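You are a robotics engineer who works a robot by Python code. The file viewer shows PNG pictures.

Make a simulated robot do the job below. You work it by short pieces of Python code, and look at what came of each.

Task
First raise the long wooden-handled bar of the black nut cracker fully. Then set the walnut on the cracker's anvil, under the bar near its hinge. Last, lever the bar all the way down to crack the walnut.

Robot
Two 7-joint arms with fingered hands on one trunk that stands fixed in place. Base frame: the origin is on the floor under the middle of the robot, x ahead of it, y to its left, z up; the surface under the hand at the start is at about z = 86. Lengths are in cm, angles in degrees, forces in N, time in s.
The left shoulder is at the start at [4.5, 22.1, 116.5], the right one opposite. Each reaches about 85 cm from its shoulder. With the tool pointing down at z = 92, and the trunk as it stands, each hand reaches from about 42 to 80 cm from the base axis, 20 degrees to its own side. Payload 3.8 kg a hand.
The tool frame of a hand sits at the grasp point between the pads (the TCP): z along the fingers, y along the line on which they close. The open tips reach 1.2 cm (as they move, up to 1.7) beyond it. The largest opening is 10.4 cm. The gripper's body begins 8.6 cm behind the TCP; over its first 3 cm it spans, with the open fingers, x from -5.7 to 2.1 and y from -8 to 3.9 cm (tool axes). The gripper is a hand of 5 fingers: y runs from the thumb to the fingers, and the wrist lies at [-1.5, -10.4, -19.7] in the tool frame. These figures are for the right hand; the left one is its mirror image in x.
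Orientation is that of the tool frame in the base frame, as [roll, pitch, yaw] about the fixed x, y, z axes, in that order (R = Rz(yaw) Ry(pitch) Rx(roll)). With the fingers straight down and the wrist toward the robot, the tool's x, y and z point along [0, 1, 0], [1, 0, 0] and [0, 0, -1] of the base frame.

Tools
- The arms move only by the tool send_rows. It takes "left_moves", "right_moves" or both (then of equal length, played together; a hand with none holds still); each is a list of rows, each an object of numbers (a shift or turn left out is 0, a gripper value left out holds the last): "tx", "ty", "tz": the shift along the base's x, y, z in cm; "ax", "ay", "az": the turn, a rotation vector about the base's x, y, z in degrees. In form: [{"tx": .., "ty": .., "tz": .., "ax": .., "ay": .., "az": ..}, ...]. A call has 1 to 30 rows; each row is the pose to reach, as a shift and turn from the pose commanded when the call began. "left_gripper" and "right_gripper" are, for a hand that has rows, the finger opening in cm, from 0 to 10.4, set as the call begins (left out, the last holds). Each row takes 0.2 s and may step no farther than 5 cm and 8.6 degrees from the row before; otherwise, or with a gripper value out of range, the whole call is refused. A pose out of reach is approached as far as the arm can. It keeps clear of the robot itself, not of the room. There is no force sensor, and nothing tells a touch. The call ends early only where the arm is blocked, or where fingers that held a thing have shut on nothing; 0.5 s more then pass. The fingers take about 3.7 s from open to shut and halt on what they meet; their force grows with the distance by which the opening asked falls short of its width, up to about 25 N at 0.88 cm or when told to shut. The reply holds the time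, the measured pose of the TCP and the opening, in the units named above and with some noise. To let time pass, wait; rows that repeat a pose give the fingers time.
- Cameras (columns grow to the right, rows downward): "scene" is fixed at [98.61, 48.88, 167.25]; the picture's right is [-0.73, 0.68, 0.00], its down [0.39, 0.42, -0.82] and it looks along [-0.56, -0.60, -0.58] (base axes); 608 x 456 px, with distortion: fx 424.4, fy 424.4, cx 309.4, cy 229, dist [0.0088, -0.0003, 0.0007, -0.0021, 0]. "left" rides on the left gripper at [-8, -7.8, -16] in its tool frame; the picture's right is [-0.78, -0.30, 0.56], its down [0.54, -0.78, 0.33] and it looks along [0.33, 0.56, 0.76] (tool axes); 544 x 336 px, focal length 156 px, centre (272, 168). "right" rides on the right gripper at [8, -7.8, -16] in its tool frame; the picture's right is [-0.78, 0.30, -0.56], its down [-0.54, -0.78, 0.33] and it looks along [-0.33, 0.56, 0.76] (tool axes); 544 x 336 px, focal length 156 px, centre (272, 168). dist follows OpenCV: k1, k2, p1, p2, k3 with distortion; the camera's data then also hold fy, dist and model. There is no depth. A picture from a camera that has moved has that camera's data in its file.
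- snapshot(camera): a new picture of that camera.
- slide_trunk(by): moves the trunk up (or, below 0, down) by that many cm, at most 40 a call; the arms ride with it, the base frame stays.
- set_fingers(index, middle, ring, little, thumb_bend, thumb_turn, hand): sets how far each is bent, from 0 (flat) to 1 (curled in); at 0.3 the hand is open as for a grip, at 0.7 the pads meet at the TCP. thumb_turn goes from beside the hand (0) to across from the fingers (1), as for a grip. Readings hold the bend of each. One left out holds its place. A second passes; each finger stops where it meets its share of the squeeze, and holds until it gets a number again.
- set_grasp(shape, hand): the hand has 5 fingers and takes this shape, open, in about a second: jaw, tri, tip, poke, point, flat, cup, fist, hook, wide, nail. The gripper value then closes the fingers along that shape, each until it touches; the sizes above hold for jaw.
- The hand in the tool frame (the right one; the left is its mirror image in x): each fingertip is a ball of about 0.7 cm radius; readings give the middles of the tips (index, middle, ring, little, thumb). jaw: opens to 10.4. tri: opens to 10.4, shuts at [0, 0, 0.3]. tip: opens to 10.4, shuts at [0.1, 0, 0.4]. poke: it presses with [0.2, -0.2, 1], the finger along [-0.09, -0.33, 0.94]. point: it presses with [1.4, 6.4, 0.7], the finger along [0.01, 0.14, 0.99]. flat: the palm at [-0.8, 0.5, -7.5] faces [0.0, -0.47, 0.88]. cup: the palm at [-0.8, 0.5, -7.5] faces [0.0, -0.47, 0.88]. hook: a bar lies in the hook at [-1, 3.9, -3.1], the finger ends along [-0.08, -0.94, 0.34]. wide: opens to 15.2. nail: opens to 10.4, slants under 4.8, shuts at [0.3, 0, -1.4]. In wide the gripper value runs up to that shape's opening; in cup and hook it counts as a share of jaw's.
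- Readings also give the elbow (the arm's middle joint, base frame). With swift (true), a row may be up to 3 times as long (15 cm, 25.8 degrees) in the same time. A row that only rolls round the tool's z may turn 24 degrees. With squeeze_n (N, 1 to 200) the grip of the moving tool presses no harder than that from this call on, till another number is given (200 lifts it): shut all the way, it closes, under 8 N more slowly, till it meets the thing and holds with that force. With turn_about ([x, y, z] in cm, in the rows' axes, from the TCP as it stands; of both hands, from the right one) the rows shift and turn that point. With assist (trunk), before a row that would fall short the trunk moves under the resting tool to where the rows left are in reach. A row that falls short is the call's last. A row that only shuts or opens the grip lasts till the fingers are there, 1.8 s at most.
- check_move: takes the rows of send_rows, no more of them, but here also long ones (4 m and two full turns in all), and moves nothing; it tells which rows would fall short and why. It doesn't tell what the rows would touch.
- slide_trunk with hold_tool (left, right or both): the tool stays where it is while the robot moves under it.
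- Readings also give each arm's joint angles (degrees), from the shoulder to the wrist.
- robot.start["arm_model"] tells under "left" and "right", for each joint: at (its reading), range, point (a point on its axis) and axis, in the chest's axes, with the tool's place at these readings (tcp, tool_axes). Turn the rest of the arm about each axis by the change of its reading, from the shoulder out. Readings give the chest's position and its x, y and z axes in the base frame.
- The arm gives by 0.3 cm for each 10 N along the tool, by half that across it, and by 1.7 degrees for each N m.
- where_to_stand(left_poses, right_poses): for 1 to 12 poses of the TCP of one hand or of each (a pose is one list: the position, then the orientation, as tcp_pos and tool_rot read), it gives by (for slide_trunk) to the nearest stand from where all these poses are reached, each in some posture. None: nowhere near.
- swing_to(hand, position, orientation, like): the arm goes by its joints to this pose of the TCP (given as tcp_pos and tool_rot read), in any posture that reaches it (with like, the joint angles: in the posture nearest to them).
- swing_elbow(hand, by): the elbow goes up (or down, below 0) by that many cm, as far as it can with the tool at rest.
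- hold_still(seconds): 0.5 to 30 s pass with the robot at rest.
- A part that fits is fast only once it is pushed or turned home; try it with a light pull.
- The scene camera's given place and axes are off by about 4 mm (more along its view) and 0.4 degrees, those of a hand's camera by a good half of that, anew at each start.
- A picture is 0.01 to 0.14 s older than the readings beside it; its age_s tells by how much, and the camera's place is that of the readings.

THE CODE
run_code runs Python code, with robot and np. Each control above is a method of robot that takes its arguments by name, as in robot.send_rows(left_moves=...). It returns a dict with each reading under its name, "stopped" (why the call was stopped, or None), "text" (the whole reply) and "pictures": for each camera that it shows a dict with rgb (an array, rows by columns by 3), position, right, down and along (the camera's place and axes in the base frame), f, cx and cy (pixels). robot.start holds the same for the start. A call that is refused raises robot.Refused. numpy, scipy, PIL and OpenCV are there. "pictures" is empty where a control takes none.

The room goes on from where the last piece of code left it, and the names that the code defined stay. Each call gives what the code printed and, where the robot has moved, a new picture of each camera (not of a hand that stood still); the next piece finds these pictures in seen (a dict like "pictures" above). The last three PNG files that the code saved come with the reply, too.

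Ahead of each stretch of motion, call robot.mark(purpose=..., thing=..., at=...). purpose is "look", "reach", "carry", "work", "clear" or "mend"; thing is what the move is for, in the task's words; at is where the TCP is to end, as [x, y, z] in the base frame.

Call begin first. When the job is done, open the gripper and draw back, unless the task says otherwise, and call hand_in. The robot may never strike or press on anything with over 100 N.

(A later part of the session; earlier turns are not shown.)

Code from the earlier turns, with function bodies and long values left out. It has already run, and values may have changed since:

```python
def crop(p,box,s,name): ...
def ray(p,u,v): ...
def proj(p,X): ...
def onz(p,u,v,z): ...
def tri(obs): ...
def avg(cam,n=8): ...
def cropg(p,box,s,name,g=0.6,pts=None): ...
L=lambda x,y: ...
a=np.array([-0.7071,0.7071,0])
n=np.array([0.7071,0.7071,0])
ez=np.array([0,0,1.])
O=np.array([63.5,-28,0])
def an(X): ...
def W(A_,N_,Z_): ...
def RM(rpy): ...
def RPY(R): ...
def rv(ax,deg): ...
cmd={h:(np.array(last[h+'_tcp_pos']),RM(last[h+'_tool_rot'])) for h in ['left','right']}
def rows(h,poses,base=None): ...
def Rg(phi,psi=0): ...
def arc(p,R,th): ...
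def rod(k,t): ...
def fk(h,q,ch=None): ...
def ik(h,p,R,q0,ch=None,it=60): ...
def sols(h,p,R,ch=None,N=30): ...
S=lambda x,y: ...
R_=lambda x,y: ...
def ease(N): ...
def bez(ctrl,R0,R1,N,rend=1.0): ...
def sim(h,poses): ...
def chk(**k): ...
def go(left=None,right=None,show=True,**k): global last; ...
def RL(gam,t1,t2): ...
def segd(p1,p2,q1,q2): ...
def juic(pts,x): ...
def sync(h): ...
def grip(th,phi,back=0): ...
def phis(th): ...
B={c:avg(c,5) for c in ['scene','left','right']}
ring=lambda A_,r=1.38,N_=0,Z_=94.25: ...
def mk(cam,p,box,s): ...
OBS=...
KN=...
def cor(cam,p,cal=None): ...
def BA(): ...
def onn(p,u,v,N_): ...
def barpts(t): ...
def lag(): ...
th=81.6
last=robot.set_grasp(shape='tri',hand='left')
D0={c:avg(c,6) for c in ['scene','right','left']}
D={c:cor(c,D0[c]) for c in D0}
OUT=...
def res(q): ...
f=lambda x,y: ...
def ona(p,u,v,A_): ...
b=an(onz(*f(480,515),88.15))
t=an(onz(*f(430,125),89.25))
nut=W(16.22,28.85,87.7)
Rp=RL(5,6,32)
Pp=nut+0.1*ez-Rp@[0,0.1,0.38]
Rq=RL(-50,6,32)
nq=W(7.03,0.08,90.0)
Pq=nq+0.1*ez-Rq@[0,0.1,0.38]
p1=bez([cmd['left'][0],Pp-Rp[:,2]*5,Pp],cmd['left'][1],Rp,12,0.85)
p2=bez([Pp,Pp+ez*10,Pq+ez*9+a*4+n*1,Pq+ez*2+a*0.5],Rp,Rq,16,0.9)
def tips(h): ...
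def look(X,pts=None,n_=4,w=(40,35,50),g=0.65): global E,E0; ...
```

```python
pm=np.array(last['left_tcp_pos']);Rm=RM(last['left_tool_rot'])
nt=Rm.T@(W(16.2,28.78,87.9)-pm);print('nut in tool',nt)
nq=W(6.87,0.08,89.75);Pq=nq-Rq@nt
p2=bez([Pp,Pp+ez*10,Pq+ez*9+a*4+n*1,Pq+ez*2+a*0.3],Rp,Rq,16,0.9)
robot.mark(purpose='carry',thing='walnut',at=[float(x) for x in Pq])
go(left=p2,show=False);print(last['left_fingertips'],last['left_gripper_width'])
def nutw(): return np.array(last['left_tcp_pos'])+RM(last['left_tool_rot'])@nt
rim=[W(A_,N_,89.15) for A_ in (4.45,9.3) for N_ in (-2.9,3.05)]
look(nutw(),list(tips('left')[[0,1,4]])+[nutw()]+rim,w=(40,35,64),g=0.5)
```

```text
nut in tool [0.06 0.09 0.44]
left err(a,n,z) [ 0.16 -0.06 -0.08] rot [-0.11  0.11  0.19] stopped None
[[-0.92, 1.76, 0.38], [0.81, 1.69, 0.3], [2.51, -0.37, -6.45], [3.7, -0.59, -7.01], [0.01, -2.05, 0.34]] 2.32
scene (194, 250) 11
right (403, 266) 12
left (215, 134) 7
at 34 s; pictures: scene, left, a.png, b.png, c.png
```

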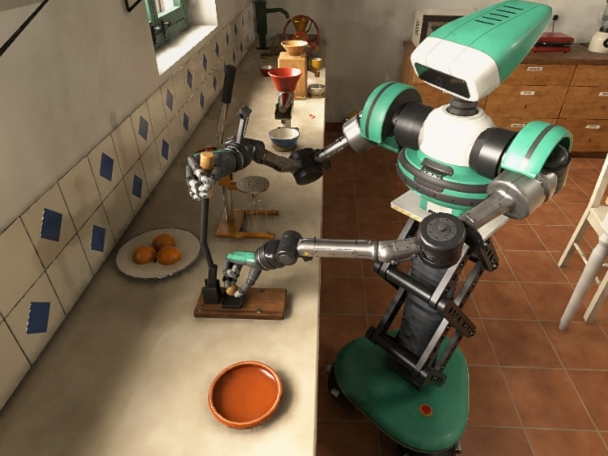

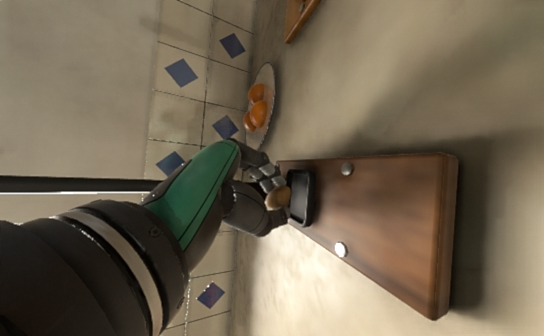

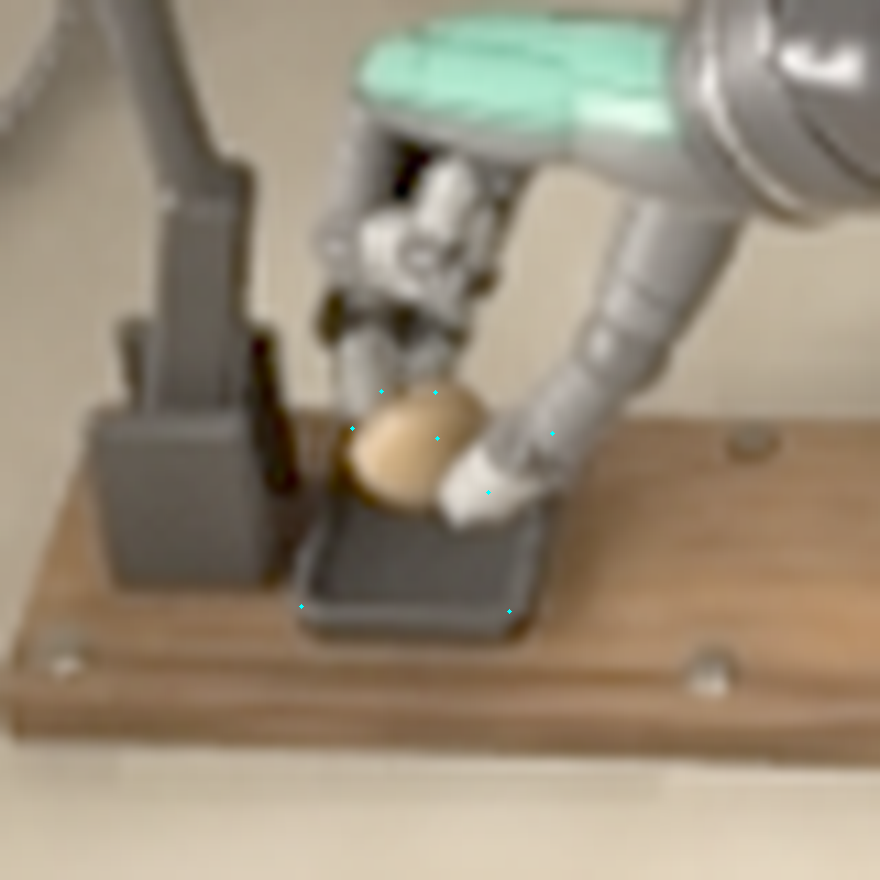

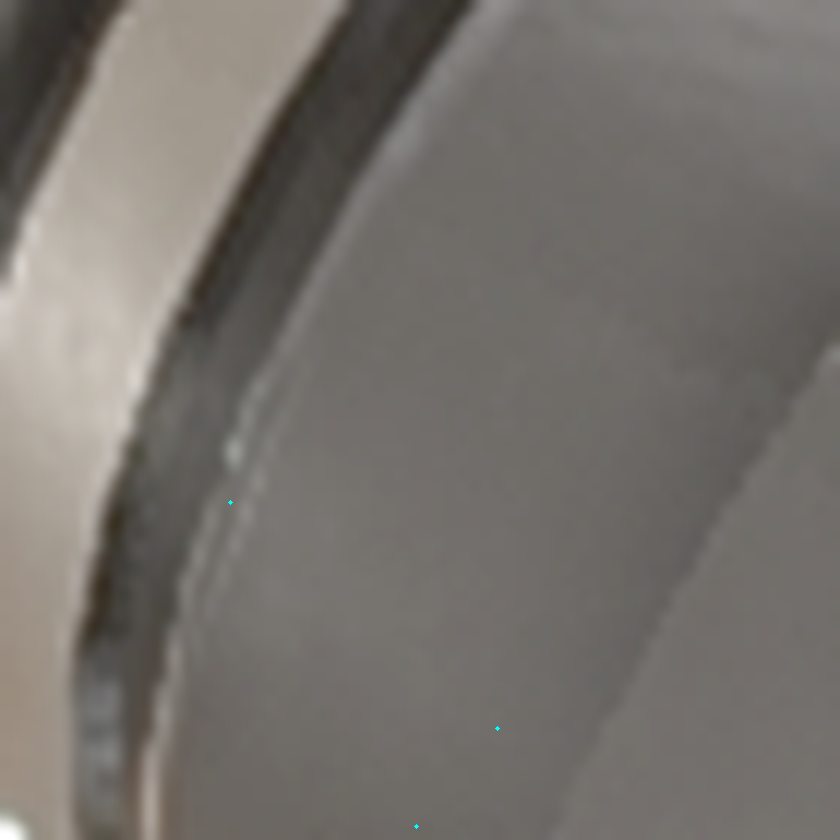

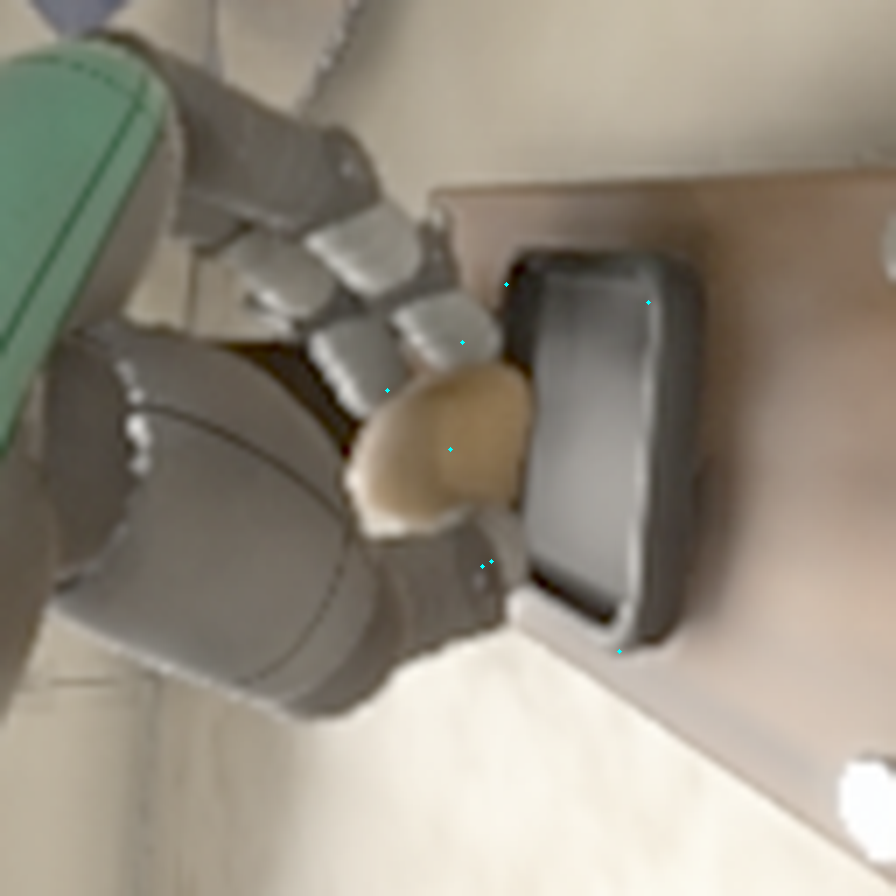

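```python
F0=E0
cropg(F0['left'],(270,140,470,330),5,'a.png',g=0.6)
FL=mk('left',F0['left'],(215,134),7);FS=mk('scene',F0['scene'],(194,250),11)
for k,xy in dict(RN=(660,262),LN=(622,640),RF=(515,255),LF=(510,600)).items(): print(k,an(onz(E['left'],*FL(*xy)[2:],89.15)),an(onz(E['left'],*FL(*xy)[2:],88.9)))
print(an(tri([(E['left'],)+FL(445,452)[2:],(E['scene'],)+FS(422,445)[2:]])[0]),an(nutw()))
```

```text
RN [ 9.54 -3.59 89.15] [ 9.21 -3.6  88.9 ]
LN [ 9.36  2.85 89.15] [ 9.03  2.98 88.9 ]
RF [ 4.71 -3.53 89.15] [ 4.28 -3.53 88.9 ]
LF [ 5.67  3.37 89.15] [ 5.26  3.52 88.9 ]
[ 6.98  0.15 91.57] [ 7.33  0.02 91.67]
at 34 s; pictures: a.png
```

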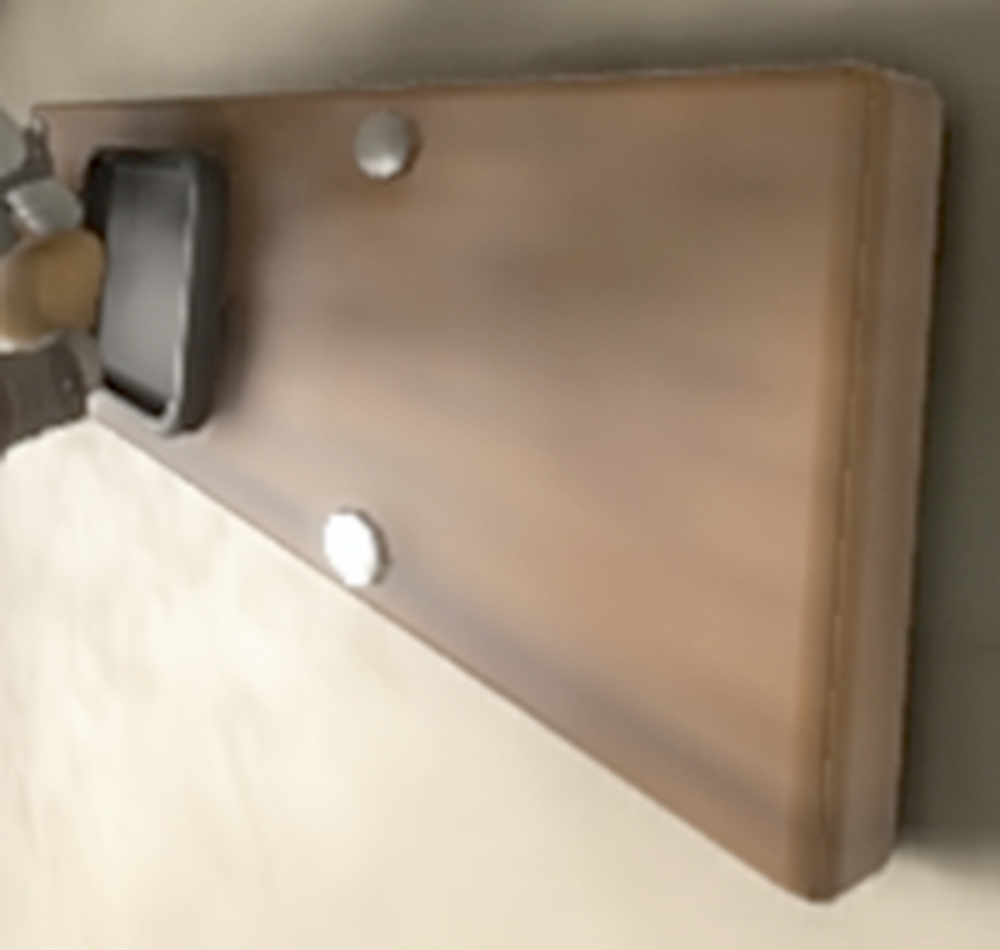

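```python
F5=mk('left',F0['left'],(270,140),5)
OBS['screw2'].append(F5(352,547));OBS['screw3'].append(F5(383,145))
OBS['baseNR'].append(F5(862,62));OBS['baseNL'].append(F5(810,905))
OBS['anvRN'].append(F5(198,148));OBS['anvLN'].append(F5(172,440));OBS['anvRF'].append(F5(92,147))
OBS['nut2']=[FL(445,452),FS(422,445)]
T=tips('left')
KN+=[(T[0],FL(462,335)),(T[1],FL(375,382)),(T[4],FS(475,492))]
Dl=mk('left',D0['left'],(210,125),6);Tl=np.array([69.12,3.02,100.24])+np.array([[-0.93,5.84,0.33],[0.95,5.83,0.43],[-0.02,-5.88,0.19]])@RM([167.2,-19.6,59.0]).T
KN+=[(Tl[0],Dl(362,198)),(Tl[1],Dl(306,236)),(Tl[2],Dl(518,735))]
X=BA()
print('anvil centre',an(np.mean([X[k] for k in ['anvRN','anvLN','anvRF','anvLF']],0)))
```

```text
{'scene': array([ 0.33,  0.04, -0.09, -0.02,  0.03, -0.08]), 'left': array([-0.39,  0.2 , -0.06,  0.14,  0.12, -0.05]), 'right': array([-0.21, -0.13, -0.16, -0.47, -0.1 ,  0.07])}
screw1 [-0.93  3.51 88.21] [[-0.2, -0.4], [1.6, 0.4], [-0.3, 0.5], [-0.2, 0.2]]
screw2 [14.14  3.75 88.33] [[-0.2, -0.4], [-0.3, -0.1], [-0.6, -0.2], [-0.1, 0.3], [0.0, -0.0]]
screw3 [14.17 -3.87 88.37] [[0.2, 0.3], [0.3, -0.1], [-0.2, -0.4], [-0.0, 0.0], [-0.1, -0.0]]
screw4 [-0.68 -3.82 88.58] [[-0.4, -0.1], [-0.6, 0.1], [0.2, 0.3]]
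baseNR [20.55 -5.01 88.21] [[-0.4, -1.6], [0.0, 0.5], [0.3, 0.0], [-0.1, 0.2], [0.0, 0.2]]
baseFL [-2.08  4.57 88.05] [[0.1, -0.0], [1.1, -0.1], [-0.2, -0.0], [-0.1, 0.1]]
baseNL [20.56  4.73 88.12] [[-1.0, -0.1], [0.1, 0.4], [-0.0, -0.6], [0.0, 0.0]]
hend [39.63  0.02 94.1 ] [[-0.4, -0.1], [0.9, 0.3], [-0.4, -0.7]]
nut [16.44 28.79 87.76] [[0.1, 0.2], [0.3, 0.7], [-0.6, 0.4], [-0.3, -0.5]]
anvLF [ 4.64  3.08 89.05] [[0.1, 0.1], [0.2, 0.1], [0.0, -0.2], [-0.0, -0.0]]
anvLN [ 9.69  3.32 89.28] [[-0.4, 0.4], [-0.8, -0.7], [0.0, -0.8], [0.3, -0.1], [-0.0, 0.1]]
anvRN [ 9.7  -3.61 89.25] [[0.1, 0.2], [0.3, 0.3], [-0.5, -0.1], [-0.2, 0.0]]
anvRF [ 4.74 -3.45 89.3 ] [[-0.1, 0.2], [0.0, 0.3], [-0.3, 0.6], [-0.6, 0.3]]
chLFt [ 0.06  1.44 93.42] [[0.0, 0.0], [0.0, -0.0]]
chLNt [ 3.46  1.39 93.38] [[0.0, 0.0], [0.0, -0.0]]
chRFt [-0.03 -1.8  93.42] [[0.3, 0.1], [0.0, -0.3]]
chRNt [ 3.51 -1.7  93.49] [[0.3, 0.1], [0.0, -0.4]]
chLNb [ 3.26  1.61 88.25] [[-0.2, 0.0], [-0.8, -0.0], [0.1, -0.1]]
hstart [29.69 -0.14 94.  ] [[0.4, -0.1], [-0.1, -1.4], [-0.0, 0.4]]
sieve [  7.68 -37.73 101.47] [[0.7, 0.1], [0.6, -0.1]]
orange [-15.63 -18.37  87.47] [[0.2, 0.1], [0.3, -0.1]]
nut2 [ 7.23  0.32 91.74] [[-0.0, -0.0], [0.0, 0.1]]
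anvil centre [ 7.19 -0.16 89.22]
at 34 s; pictures: none, as the robot has not moved
```

```python
c0=cmd['left'][0];Pq=c0-0.12*a-0.42*n-2.0*ez
go(left=bez([c0,Pq+ez,Pq],Rq,Rq,5),show=False);print(last['left_fingertips'],last['left_gripper_width'])
nt=nt+Rq.T@(-0.1*a+0.3*n)
look(nutw(),[nutw(),W(7.15,-.13,88.3)],w=(40,35,64),g=0.5)
```

```text
left err(a,n,z) [ 0.19 -0.23 -0.13] rot [-0.2   0.01  0.14] stopped None
[[-0.92, 1.76, 0.38], [0.81, 1.69, 0.3], [2.51, -0.37, -6.45], [3.7, -0.59, -7.01], [-0.14, -2.19, 0.24]] 2.32
scene (193, 255) 11
right (411, 266) 12
left (215, 134) 7
at 35 s; pictures: scene, left, a.png, b.png, c.png
```

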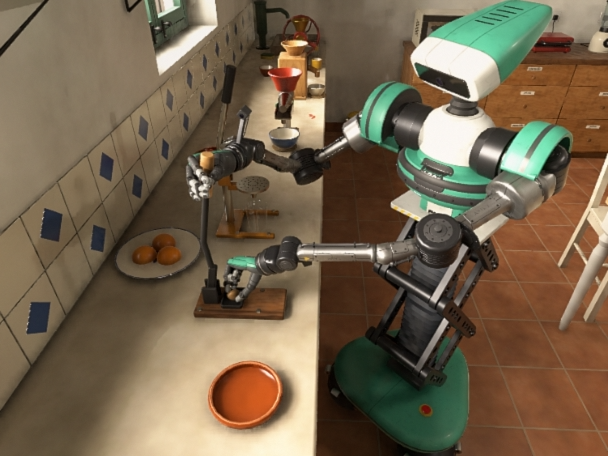

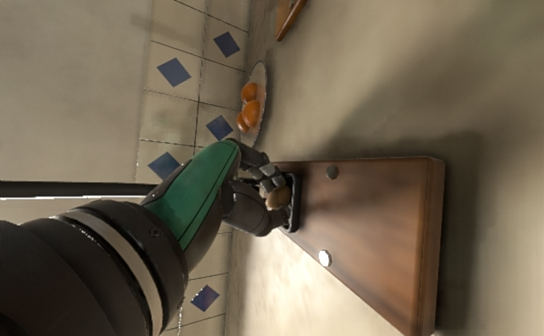

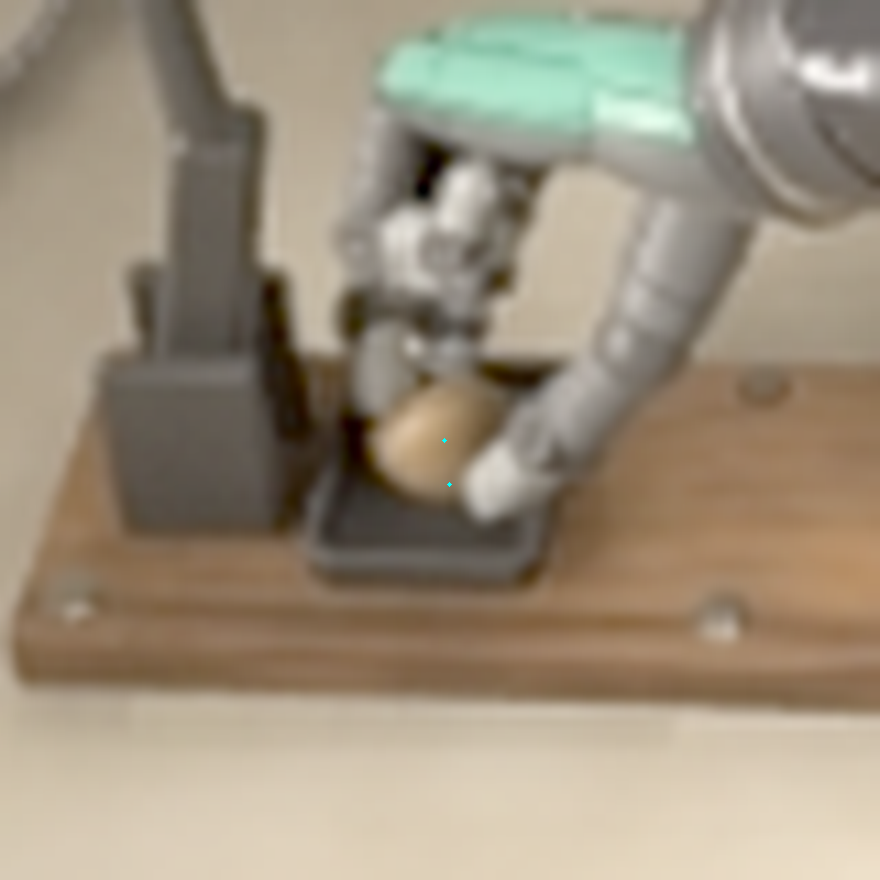

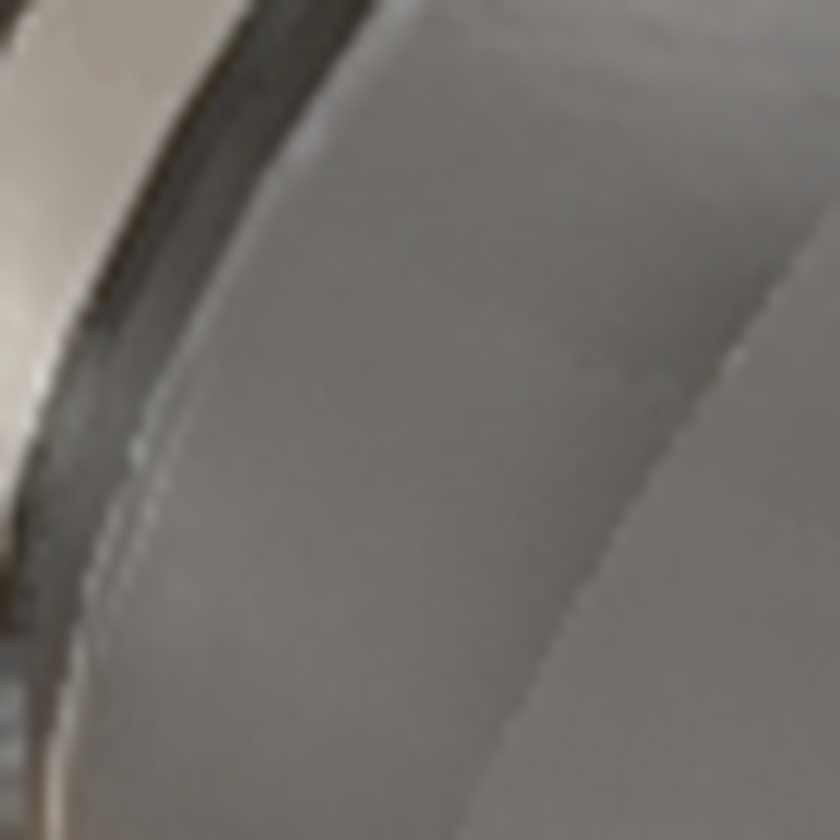

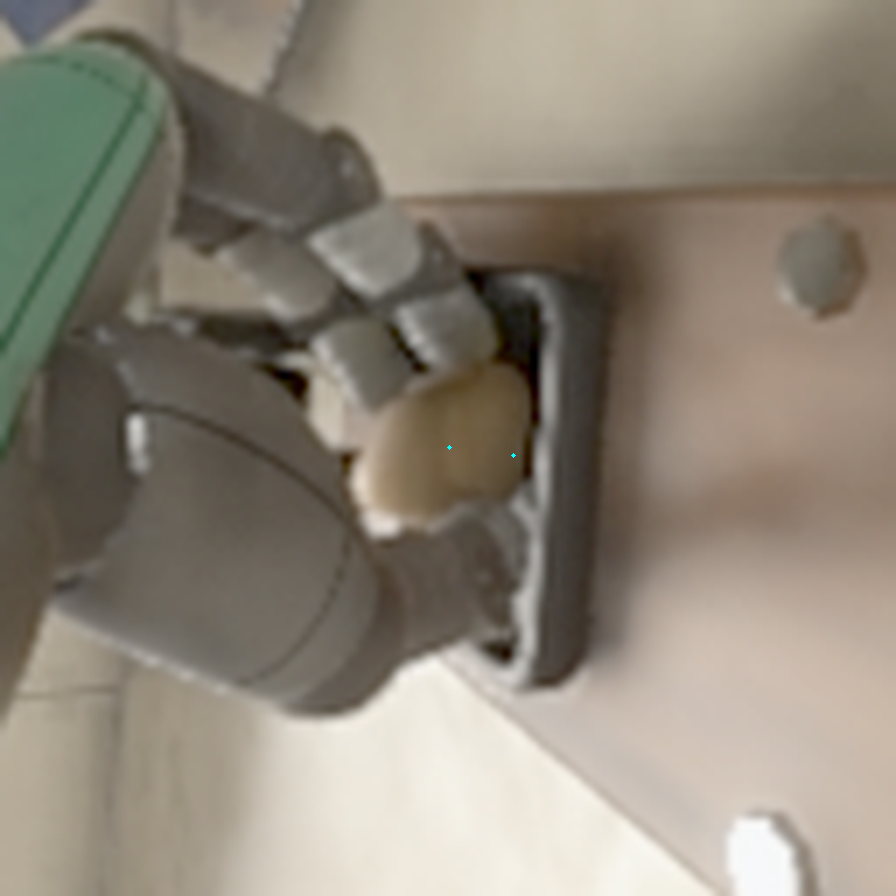

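```python
print(an(nutw()),[an(t) for t in tips('left')[[0,1,4]]])
Pclear=W(18,25,102)
robot.mark(purpose='clear',thing='walnut',at=[float(x) for x in Pclear])
go(left=[(Pq,Rq)],left_gripper=3.3,show=False);print(last['left_fingertips'],last['left_gripper_width'])
look(nutw(),[nutw(),W(7.15,-.13,88.3)],w=(40,35,64),g=0.5)
```

```text
[ 7.14 -0.27 89.62] [array([ 6.8 , -2.44, 89.33]), array([ 5.83, -1.38, 90.31]), array([ 8.92,  0.99, 89.44])]
left err(a,n,z) [ 0.01 -0.1  -0.08] rot [-0.11  0.01  0.09] stopped None
[[-0.87, 2.08, 0.4], [0.82, 2.24, 0.28], [2.51, -0.37, -6.45], [3.7, -0.59, -7.01], [-0.1, -2.48, 0.17]] 3.44
scene (193, 255) 11
right (410, 266) 12
left (216, 135) 7
at 37 s; pictures: scene, left, a.png, b.png, c.png
```

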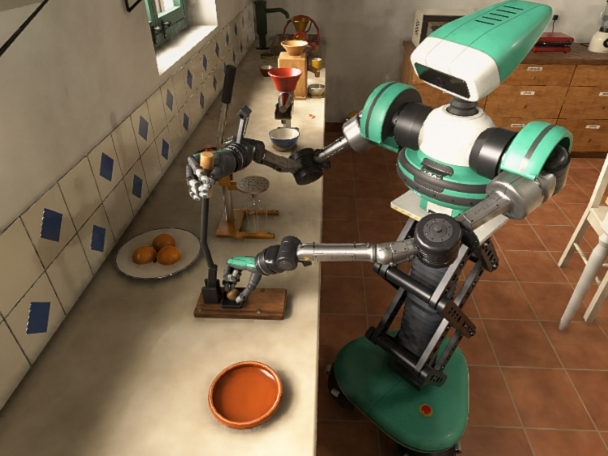

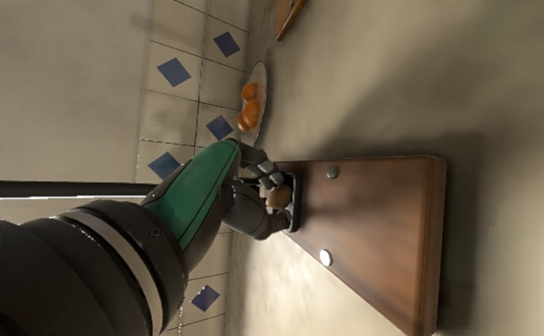

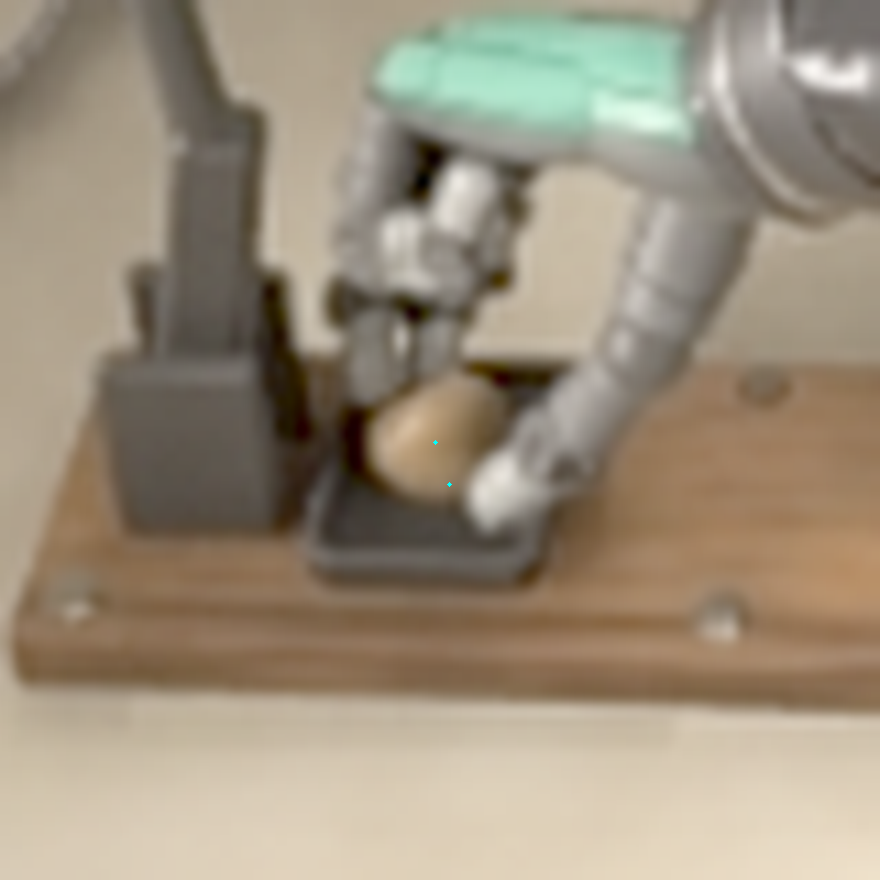

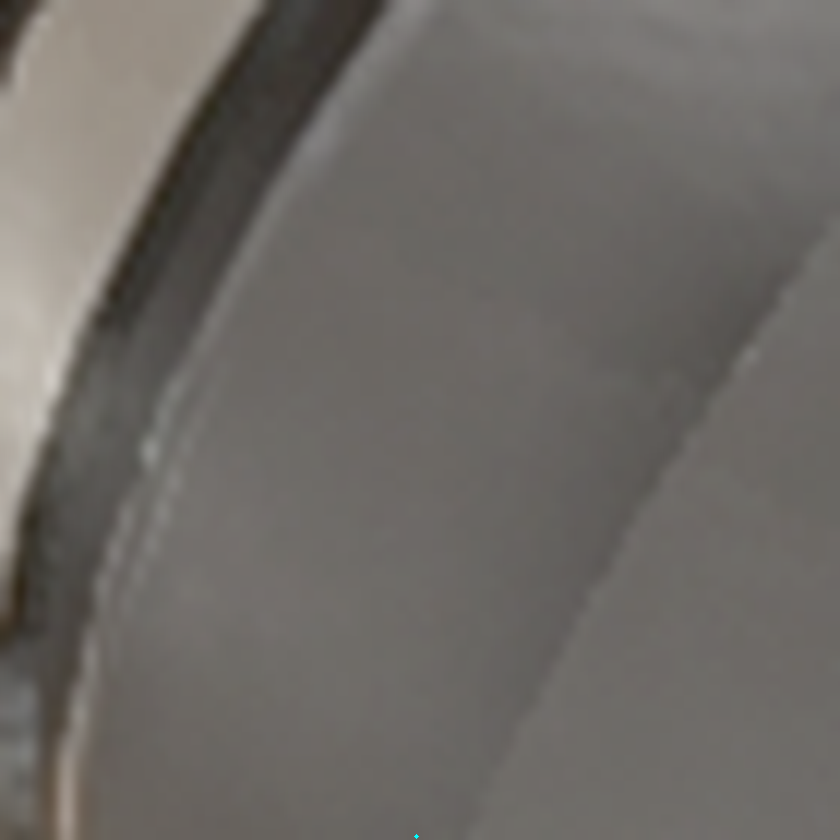

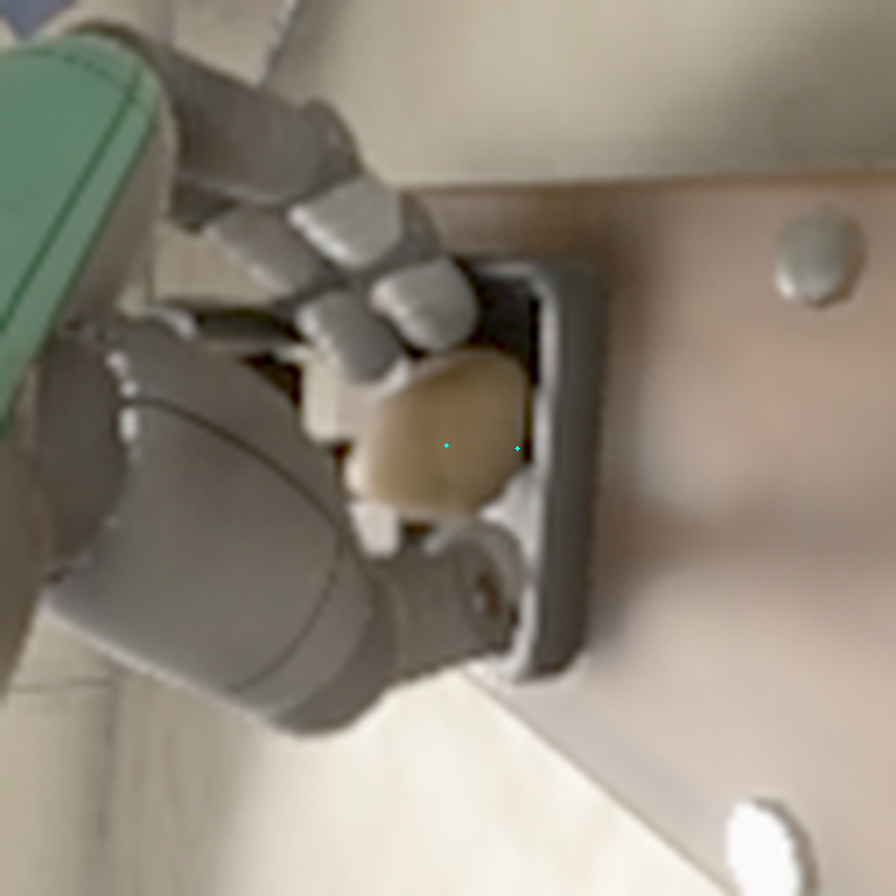

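```python
Pclear=W(16,21,103)
robot.mark(purpose='clear',thing='walnut',at=[float(x) for x in Pclear])
p3=bez([Pq,Pq+ez*6+a*2,Pq+ez*12+a*6,Pclear],Rq,Rq,13)
chk(left=p3)
go(left=p3,left_gripper=5.0,show=False)
an0=W(7.15,-.13,89.7)
look(an0,[an0],w=(40,35,40),g=0.5)
```

```text
every row is in reach
left fingertips at the last pose, as now bent (base frame): [[66.2, -4.0, 102.4], [67.6, -4.1, 103.3], [65.7, -0.6, 109.7], [66.5, -0.4, 110.7], [67.3, 0.6, 102.5]]
left err(a,n,z) [ 0.09 -0.1  -0.09] rot [-0.28  0.11  0.19] stopped None
scene (193, 255) 11
right (409, 266) 12
left (284, 50) 11
at 40 s; pictures: scene, left, a.png, b.png, c.png
```

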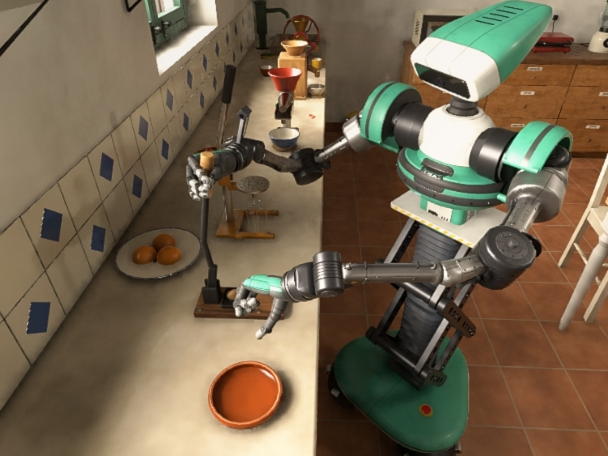

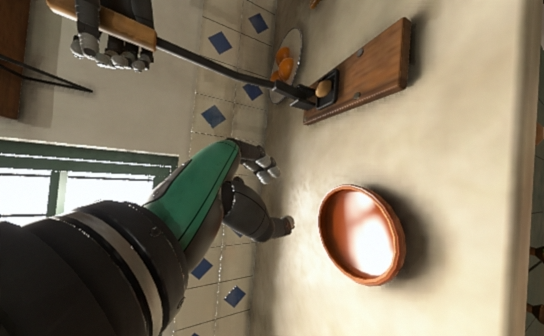

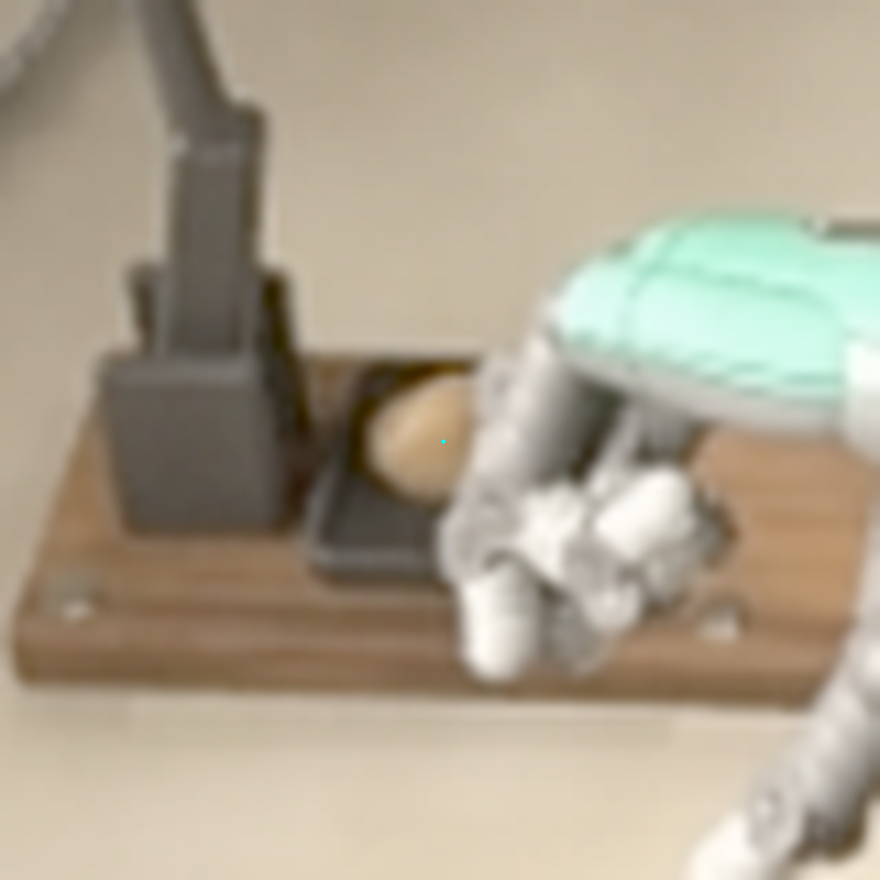

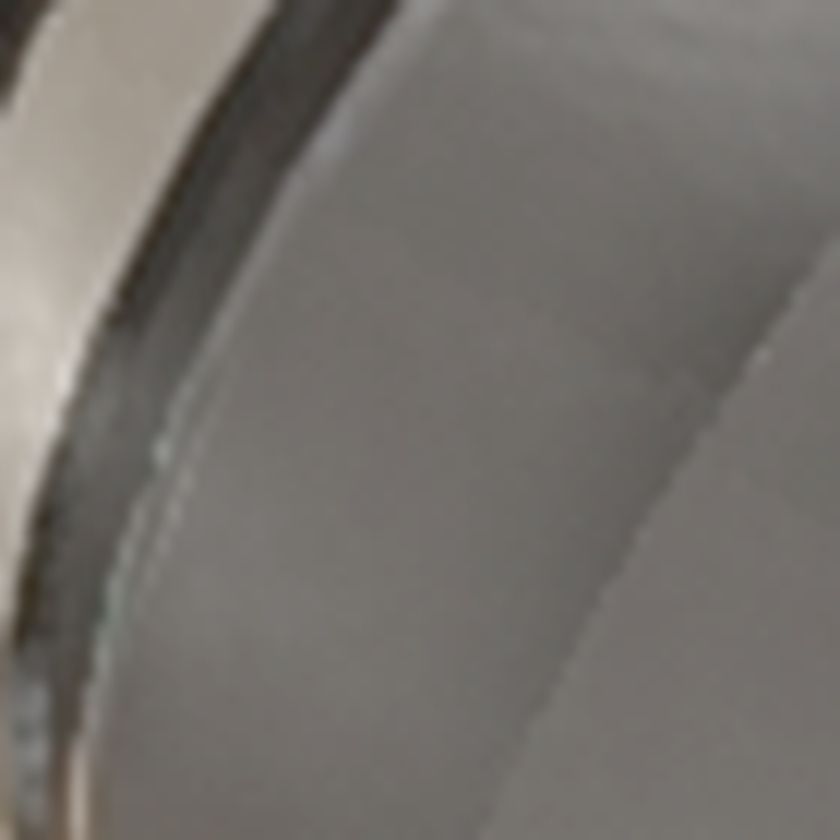

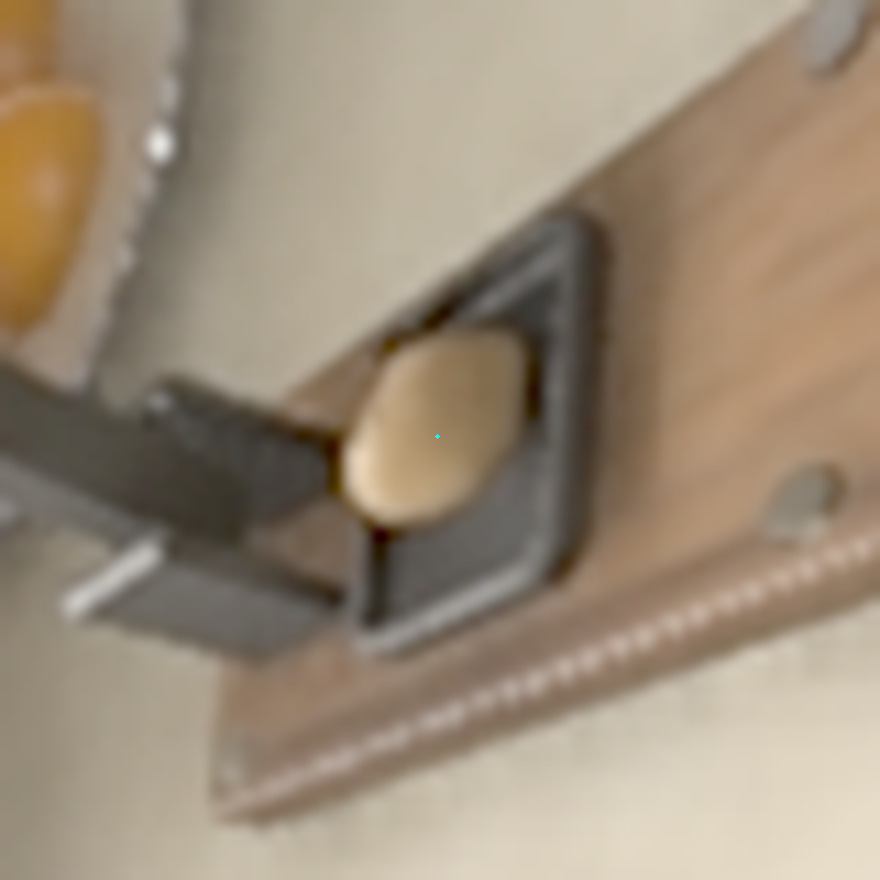

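```python
before=E
H=W(1.75,-0.1,91.75);Gc=W(34.6,-0.08,94.05)
ths=th+(10-th)*ease(19)
pd=[grip(t,phis(t)) for t in ths]
r=robot.check_move(right_moves=rows('right',pd+[grip(t,phis(t)) for t in (8,6,4,2,0,-2,-4,-6,-8,-10)]));print(r['text'])
robot.mark(purpose='work',thing='long wooden-handled bar of the nut cracker',at=[float(x) for x in grip(-2,25)[0]])
if 'every row' in r['text']:
    go(right=pd);th=10;print(lag())
    look(an0,barpts(th),w=(40,35,40),g=0.5)
    cropg(E['right'],(245,125,365,245),8,'b.png',g=0.5,pts=[arc(x,np.eye(3),th)[0] for x in ring(39.6,1.38,-.08,94.05)])
```

```text
right hand would fall short: row 28, 29 (row 28: joint 5, 7 at its end (1 is at the shoulder); short by 1.2 cm and 3.0 degrees; another posture of the arm reaches the last pose; with assist the robot looks for a place from which the rows are in reach)
right fingertips at the last pose, as now bent (base frame): [[39.8, -1.6, 82.7], [41.3, -2.8, 82.9], [42.1, -4.0, 83.5], [43.5, -4.3, 85.6], [40.3, -2.3, 82.8]]
at 40 s; pictures: scene
```

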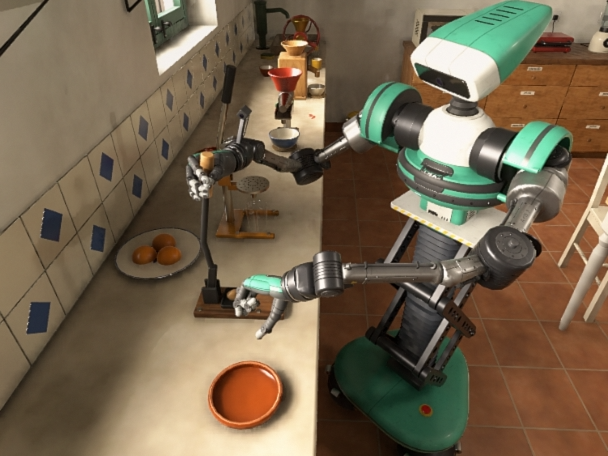

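```python
def phid(t): return np.interp(t,[10,81.6],[15,phis(81.6)])
pd=[grip(t,phid(t)) for t in ths]
ex=[grip(t,phid(t)) for t in (8,6,4,2,0,-2,-4,-6,-8,-10)]
sim('right',pd+ex);chk(right=pd+ex)
```

```text
[  7.   5. 125.] [  35.   42.  -12.  106. -125.   30. -101.] 0.0 el [ 24. -42. 106.] wr [ 11. -17. 123.] 42.1
[  9.   5. 125.] [  34.   43.  -13.  108. -123.   29. -103.] 0.0 el [ 24. -43. 107.] wr [ 12. -17. 123.] 41.5
[ 10.   5. 125.] [  33.   45.  -14.  110. -120.   27. -107.] 0.0 el [ 24. -44. 107.] wr [ 13. -17. 122.] 40.6
[ 13.   5. 124.] [  31.   48.  -15.  112. -116.   25. -111.] 0.0 el [ 24. -45. 107.] wr [ 14. -18. 122.] 39.6
[ 15.   5. 123.] [  30.   51.  -17.  115. -112.   23. -117.] 0.0 el [ 24. -47. 108.] wr [ 15. -18. 122.] 38.6
[ 18.   4. 122.] [  30.   54.  -19.  117. -107.   21. -124.] 0.0 el [ 24. -48. 109.] wr [ 16. -18. 121.] 37.5
[ 20.   4. 120.] [  29.   57.  -22.  120. -102.   20. -132.] 0.0 el [ 23. -49. 110.] wr [ 18. -18. 120.] 36.4
[ 23.   4. 118.] [  29.   59.  -24.  122.  -99.   20. -139.] 0.0 el [ 23. -49. 110.] wr [ 19. -18. 120.] 35.4
[ 26.   4. 116.] [  29.   60.  -27.  124.  -98.   21. -145.] 0.0 el [ 23. -50. 111.] wr [ 20. -18. 119.] 34.4
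[ 28.   3. 114.] [  29.   60.  -29.  126.  -99.   23. -149.] 0.0 el [ 23. -50. 111.] wr [ 22. -18. 118.] 33.6
[ 30.   3. 111.] [  29.   60.  -32.  128. -103.   25. -152.] 0.0 el [ 23. -50. 111.] wr [ 23. -17. 117.] 32.8
[ 32.   3. 108.] [  29.   60.  -35.  129. -107.   28. -153.] 0.0 el [ 23. -49. 110.] wr [ 25. -17. 116.] 32.2
[ 33.   2. 106.] [  30.   59.  -38.  130. -113.   32. -154.] 0.0 el [ 24. -49. 110.] wr [ 26. -17. 115.] 31.8
[ 34.   2. 103.] [  30.   57.  -41.  130. -118.   35. -154.] 0.0 el [ 24. -49. 109.] wr [ 27. -16. 114.] 31.6
[ 35.   2. 101.] [  30.   56.  -43.  130. -123.   39. -155.] 0.0 el [ 24. -48. 109.] wr [ 29. -16. 113.] 31.5
[35.  1. 99.] [  30.   54.  -46.  130. -128.   42. -155.] 0.0 el [ 24. -47. 108.] wr [ 30. -15. 112.] 31.6
[36.  1. 97.] [  30.   53.  -48.  130. -131.   44. -155.] 0.0 el [ 24. -47. 107.] wr [ 30. -15. 112.] 31.7
[36.  1. 96.] [  30.   52.  -49.  130. -134.   46. -155.] 0.0 el [ 24. -46. 107.] wr [ 31. -14. 111.] 31.9
[36.  1. 95.] [  30.   51.  -50.  129. -136.   48. -156.] 0.0 el [ 24. -46. 107.] wr [ 31. -14. 111.] 32.0
[36.  1. 93.] [  29.   50.  -51.  129. -140.   47. -155.] 0.0 el [ 25. -46. 106.] wr [ 32. -14. 109.] 32.2
[36.  1. 92.] [  28.   50.  -52.  129. -144.   47. -155.] 0.0 el [ 25. -46. 106.] wr [ 33. -14. 108.] 32.4
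[36.  1. 91.] [  27.   49.  -53.  128. -148.   47. -155.] 0.0 el [ 26. -46. 105.] wr [ 33. -14. 107.] 32.7
[36.  1. 90.] [  26.   48.  -54.  127. -151.   46. -156.] 0.0 el [ 26. -46. 105.] wr [ 34. -14. 106.] 33.0
[36.  1. 89.] [  25.   48.  -55.  126. -155.   46. -156.] 0.0 el [ 26. -46. 104.] wr [ 34. -14. 105.] 33.5
[36.  1. 88.] [  23.   47.  -56.  125. -159.   45. -156.] 0.0 el [ 27. -46. 104.] wr [ 35. -14. 104.] 34.0
[36.  1. 86.] [  22.   46.  -56.  124. -162.   45. -156.] 0.0 el [ 27. -46. 103.] wr [ 35. -14. 103.] 34.5
[35.  1. 85.] [  15.   42.  -50.  123. -164.   45. -163.] 0.0 el [ 30. -47. 101.] wr [ 35. -14. 102.] 35.1
[35.  1. 84.] [   6.   35.  -41.  121. -164.   46. -172.] 0.3 el [ 33. -47. 100.] wr [ 35. -14. 100.] 35.8
[35.  1. 83.] [   2.   32.  -38.  119. -164.   46. -172.] 1.1 el [ 32. -47. 100.] wr [ 35. -15.  99.] 36.7
right hand would fall short: row 28, 29 (row 28: joint 5, 7 at its end (1 is at the shoulder); short by 0.6 cm and 1.0 degrees; another posture of the arm reaches the last pose; with assist the robot looks for a place from which the rows are in reach)
right fingertips at the last pose, as now bent (base frame): [[39.2, -2.3, 82.4], [40.6, -3.5, 82.6], [41.5, -4.7, 83.2], [43.1, -4.8, 85.2], [39.6, -3.0, 82.6]]
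at 40 s; pictures: scene
```

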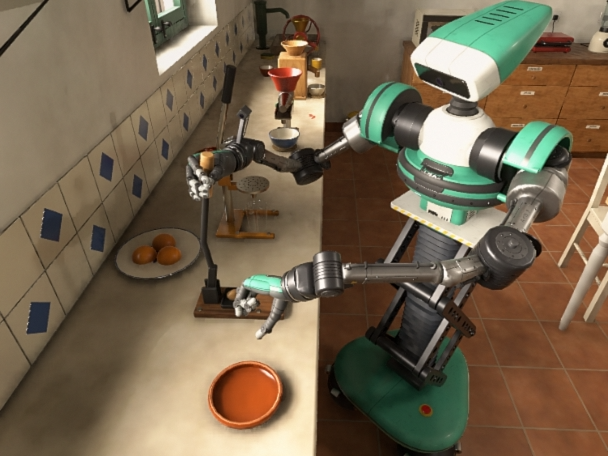

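```python
def phid(t): return np.interp(t,[10,81.6],[18,phis(81.6)])
def press(t):
    if t>=0: return grip(t,phid(t))
    p,R=grip(0,18);return p+ez*np.radians(t)*32.9,R
pd=[press(t) for t in ths]
chk(right=pd+[press(t) for t in (8,6,4,2,0,-2,-4,-6,-8,-10)])
go(right=pd);th=10;print(lag())
def handle_view():
    cropg(E['right'],(245,125,365,245),8,'b.png',g=0.5,pts=[arc(x,np.eye(3),max(th,0))[0] for x in ring(39.6,1.38,-.08,94.05)])
look(an0,barpts(th),w=(40,35,40),g=0.5);handle_view()
```

```text
every row is in reach
right fingertips at the last pose, as now bent (base frame): [[38.6, -1.3, 82.7], [40.0, -2.5, 82.6], [40.9, -3.7, 82.9], [42.8, -4.2, 84.7], [39.1, -2.1, 82.7]]
clock: 44.0
left_tcp_pos: [67.21, -1.8, 102.75]
left_tool_rot: [172.6, -31.6, -0.8]
left_gripper_width: 5.11
left_shape: tri
left_bend: [0.51, 0.51, 0.95, 0.96, 0.5, 1.0]
left_fingertips: [[-0.88, 3.2, 0.42], [0.81, 3.28, 0.19], [2.47, -0.73, -5.61], [3.64, -0.96, -6.24], [-0.03, -3.31, 0.34]]
left_joint angles: [78.4, 17.1, -69.5, 56.4, 97.4, -49.3, -77.8]
left_elbow: [30.78, 27.95, 117.36]
right_tcp_pos: [39.29, -1.54, 94.78]
right_tool_rot: [162.5, -9.9, 134.8]
right_gripper_width: 0.01
right_shape: jaw
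right_bend: [0.7, 0.71, 0.72, 0.66, 0.7, 1.0]
right_fingertips: [[0.86, 0.07, 0.39], [-1.27, 0.13, 0.52], [-2.67, -0.04, 0.02], [-4.32, 1.52, -1.35], [-0.1, -0.2, 0.17]]
right_joint angles: [28.7, 51.0, -49.9, 129.5, -138.7, 44.9, -154.6]
right_elbow: [12.79, -43.43, 106.52]
right joints allow a turn about the tool's z of: [30.0, -10.0]
trunk travel left (down, up): [-31.2, 14.5]
chest position: [-1.16, 0.15, 123.91]
chest axes: [[0.9983, 0.0, -0.0588], [-0.0001, 1.0, -0.0015], [0.0588, 0.0015, 0.9983]]
right err(a,n,z) [0.03 0.38 0.03] rot [-0.42  0.28 -0.11] stopped None
-0.03419810017590162
scene (193, 255) 11
right (362, 244) 12
left (284, 49) 11
at 44 s; pictures: scene, right, a.png, c.png, b.png
```

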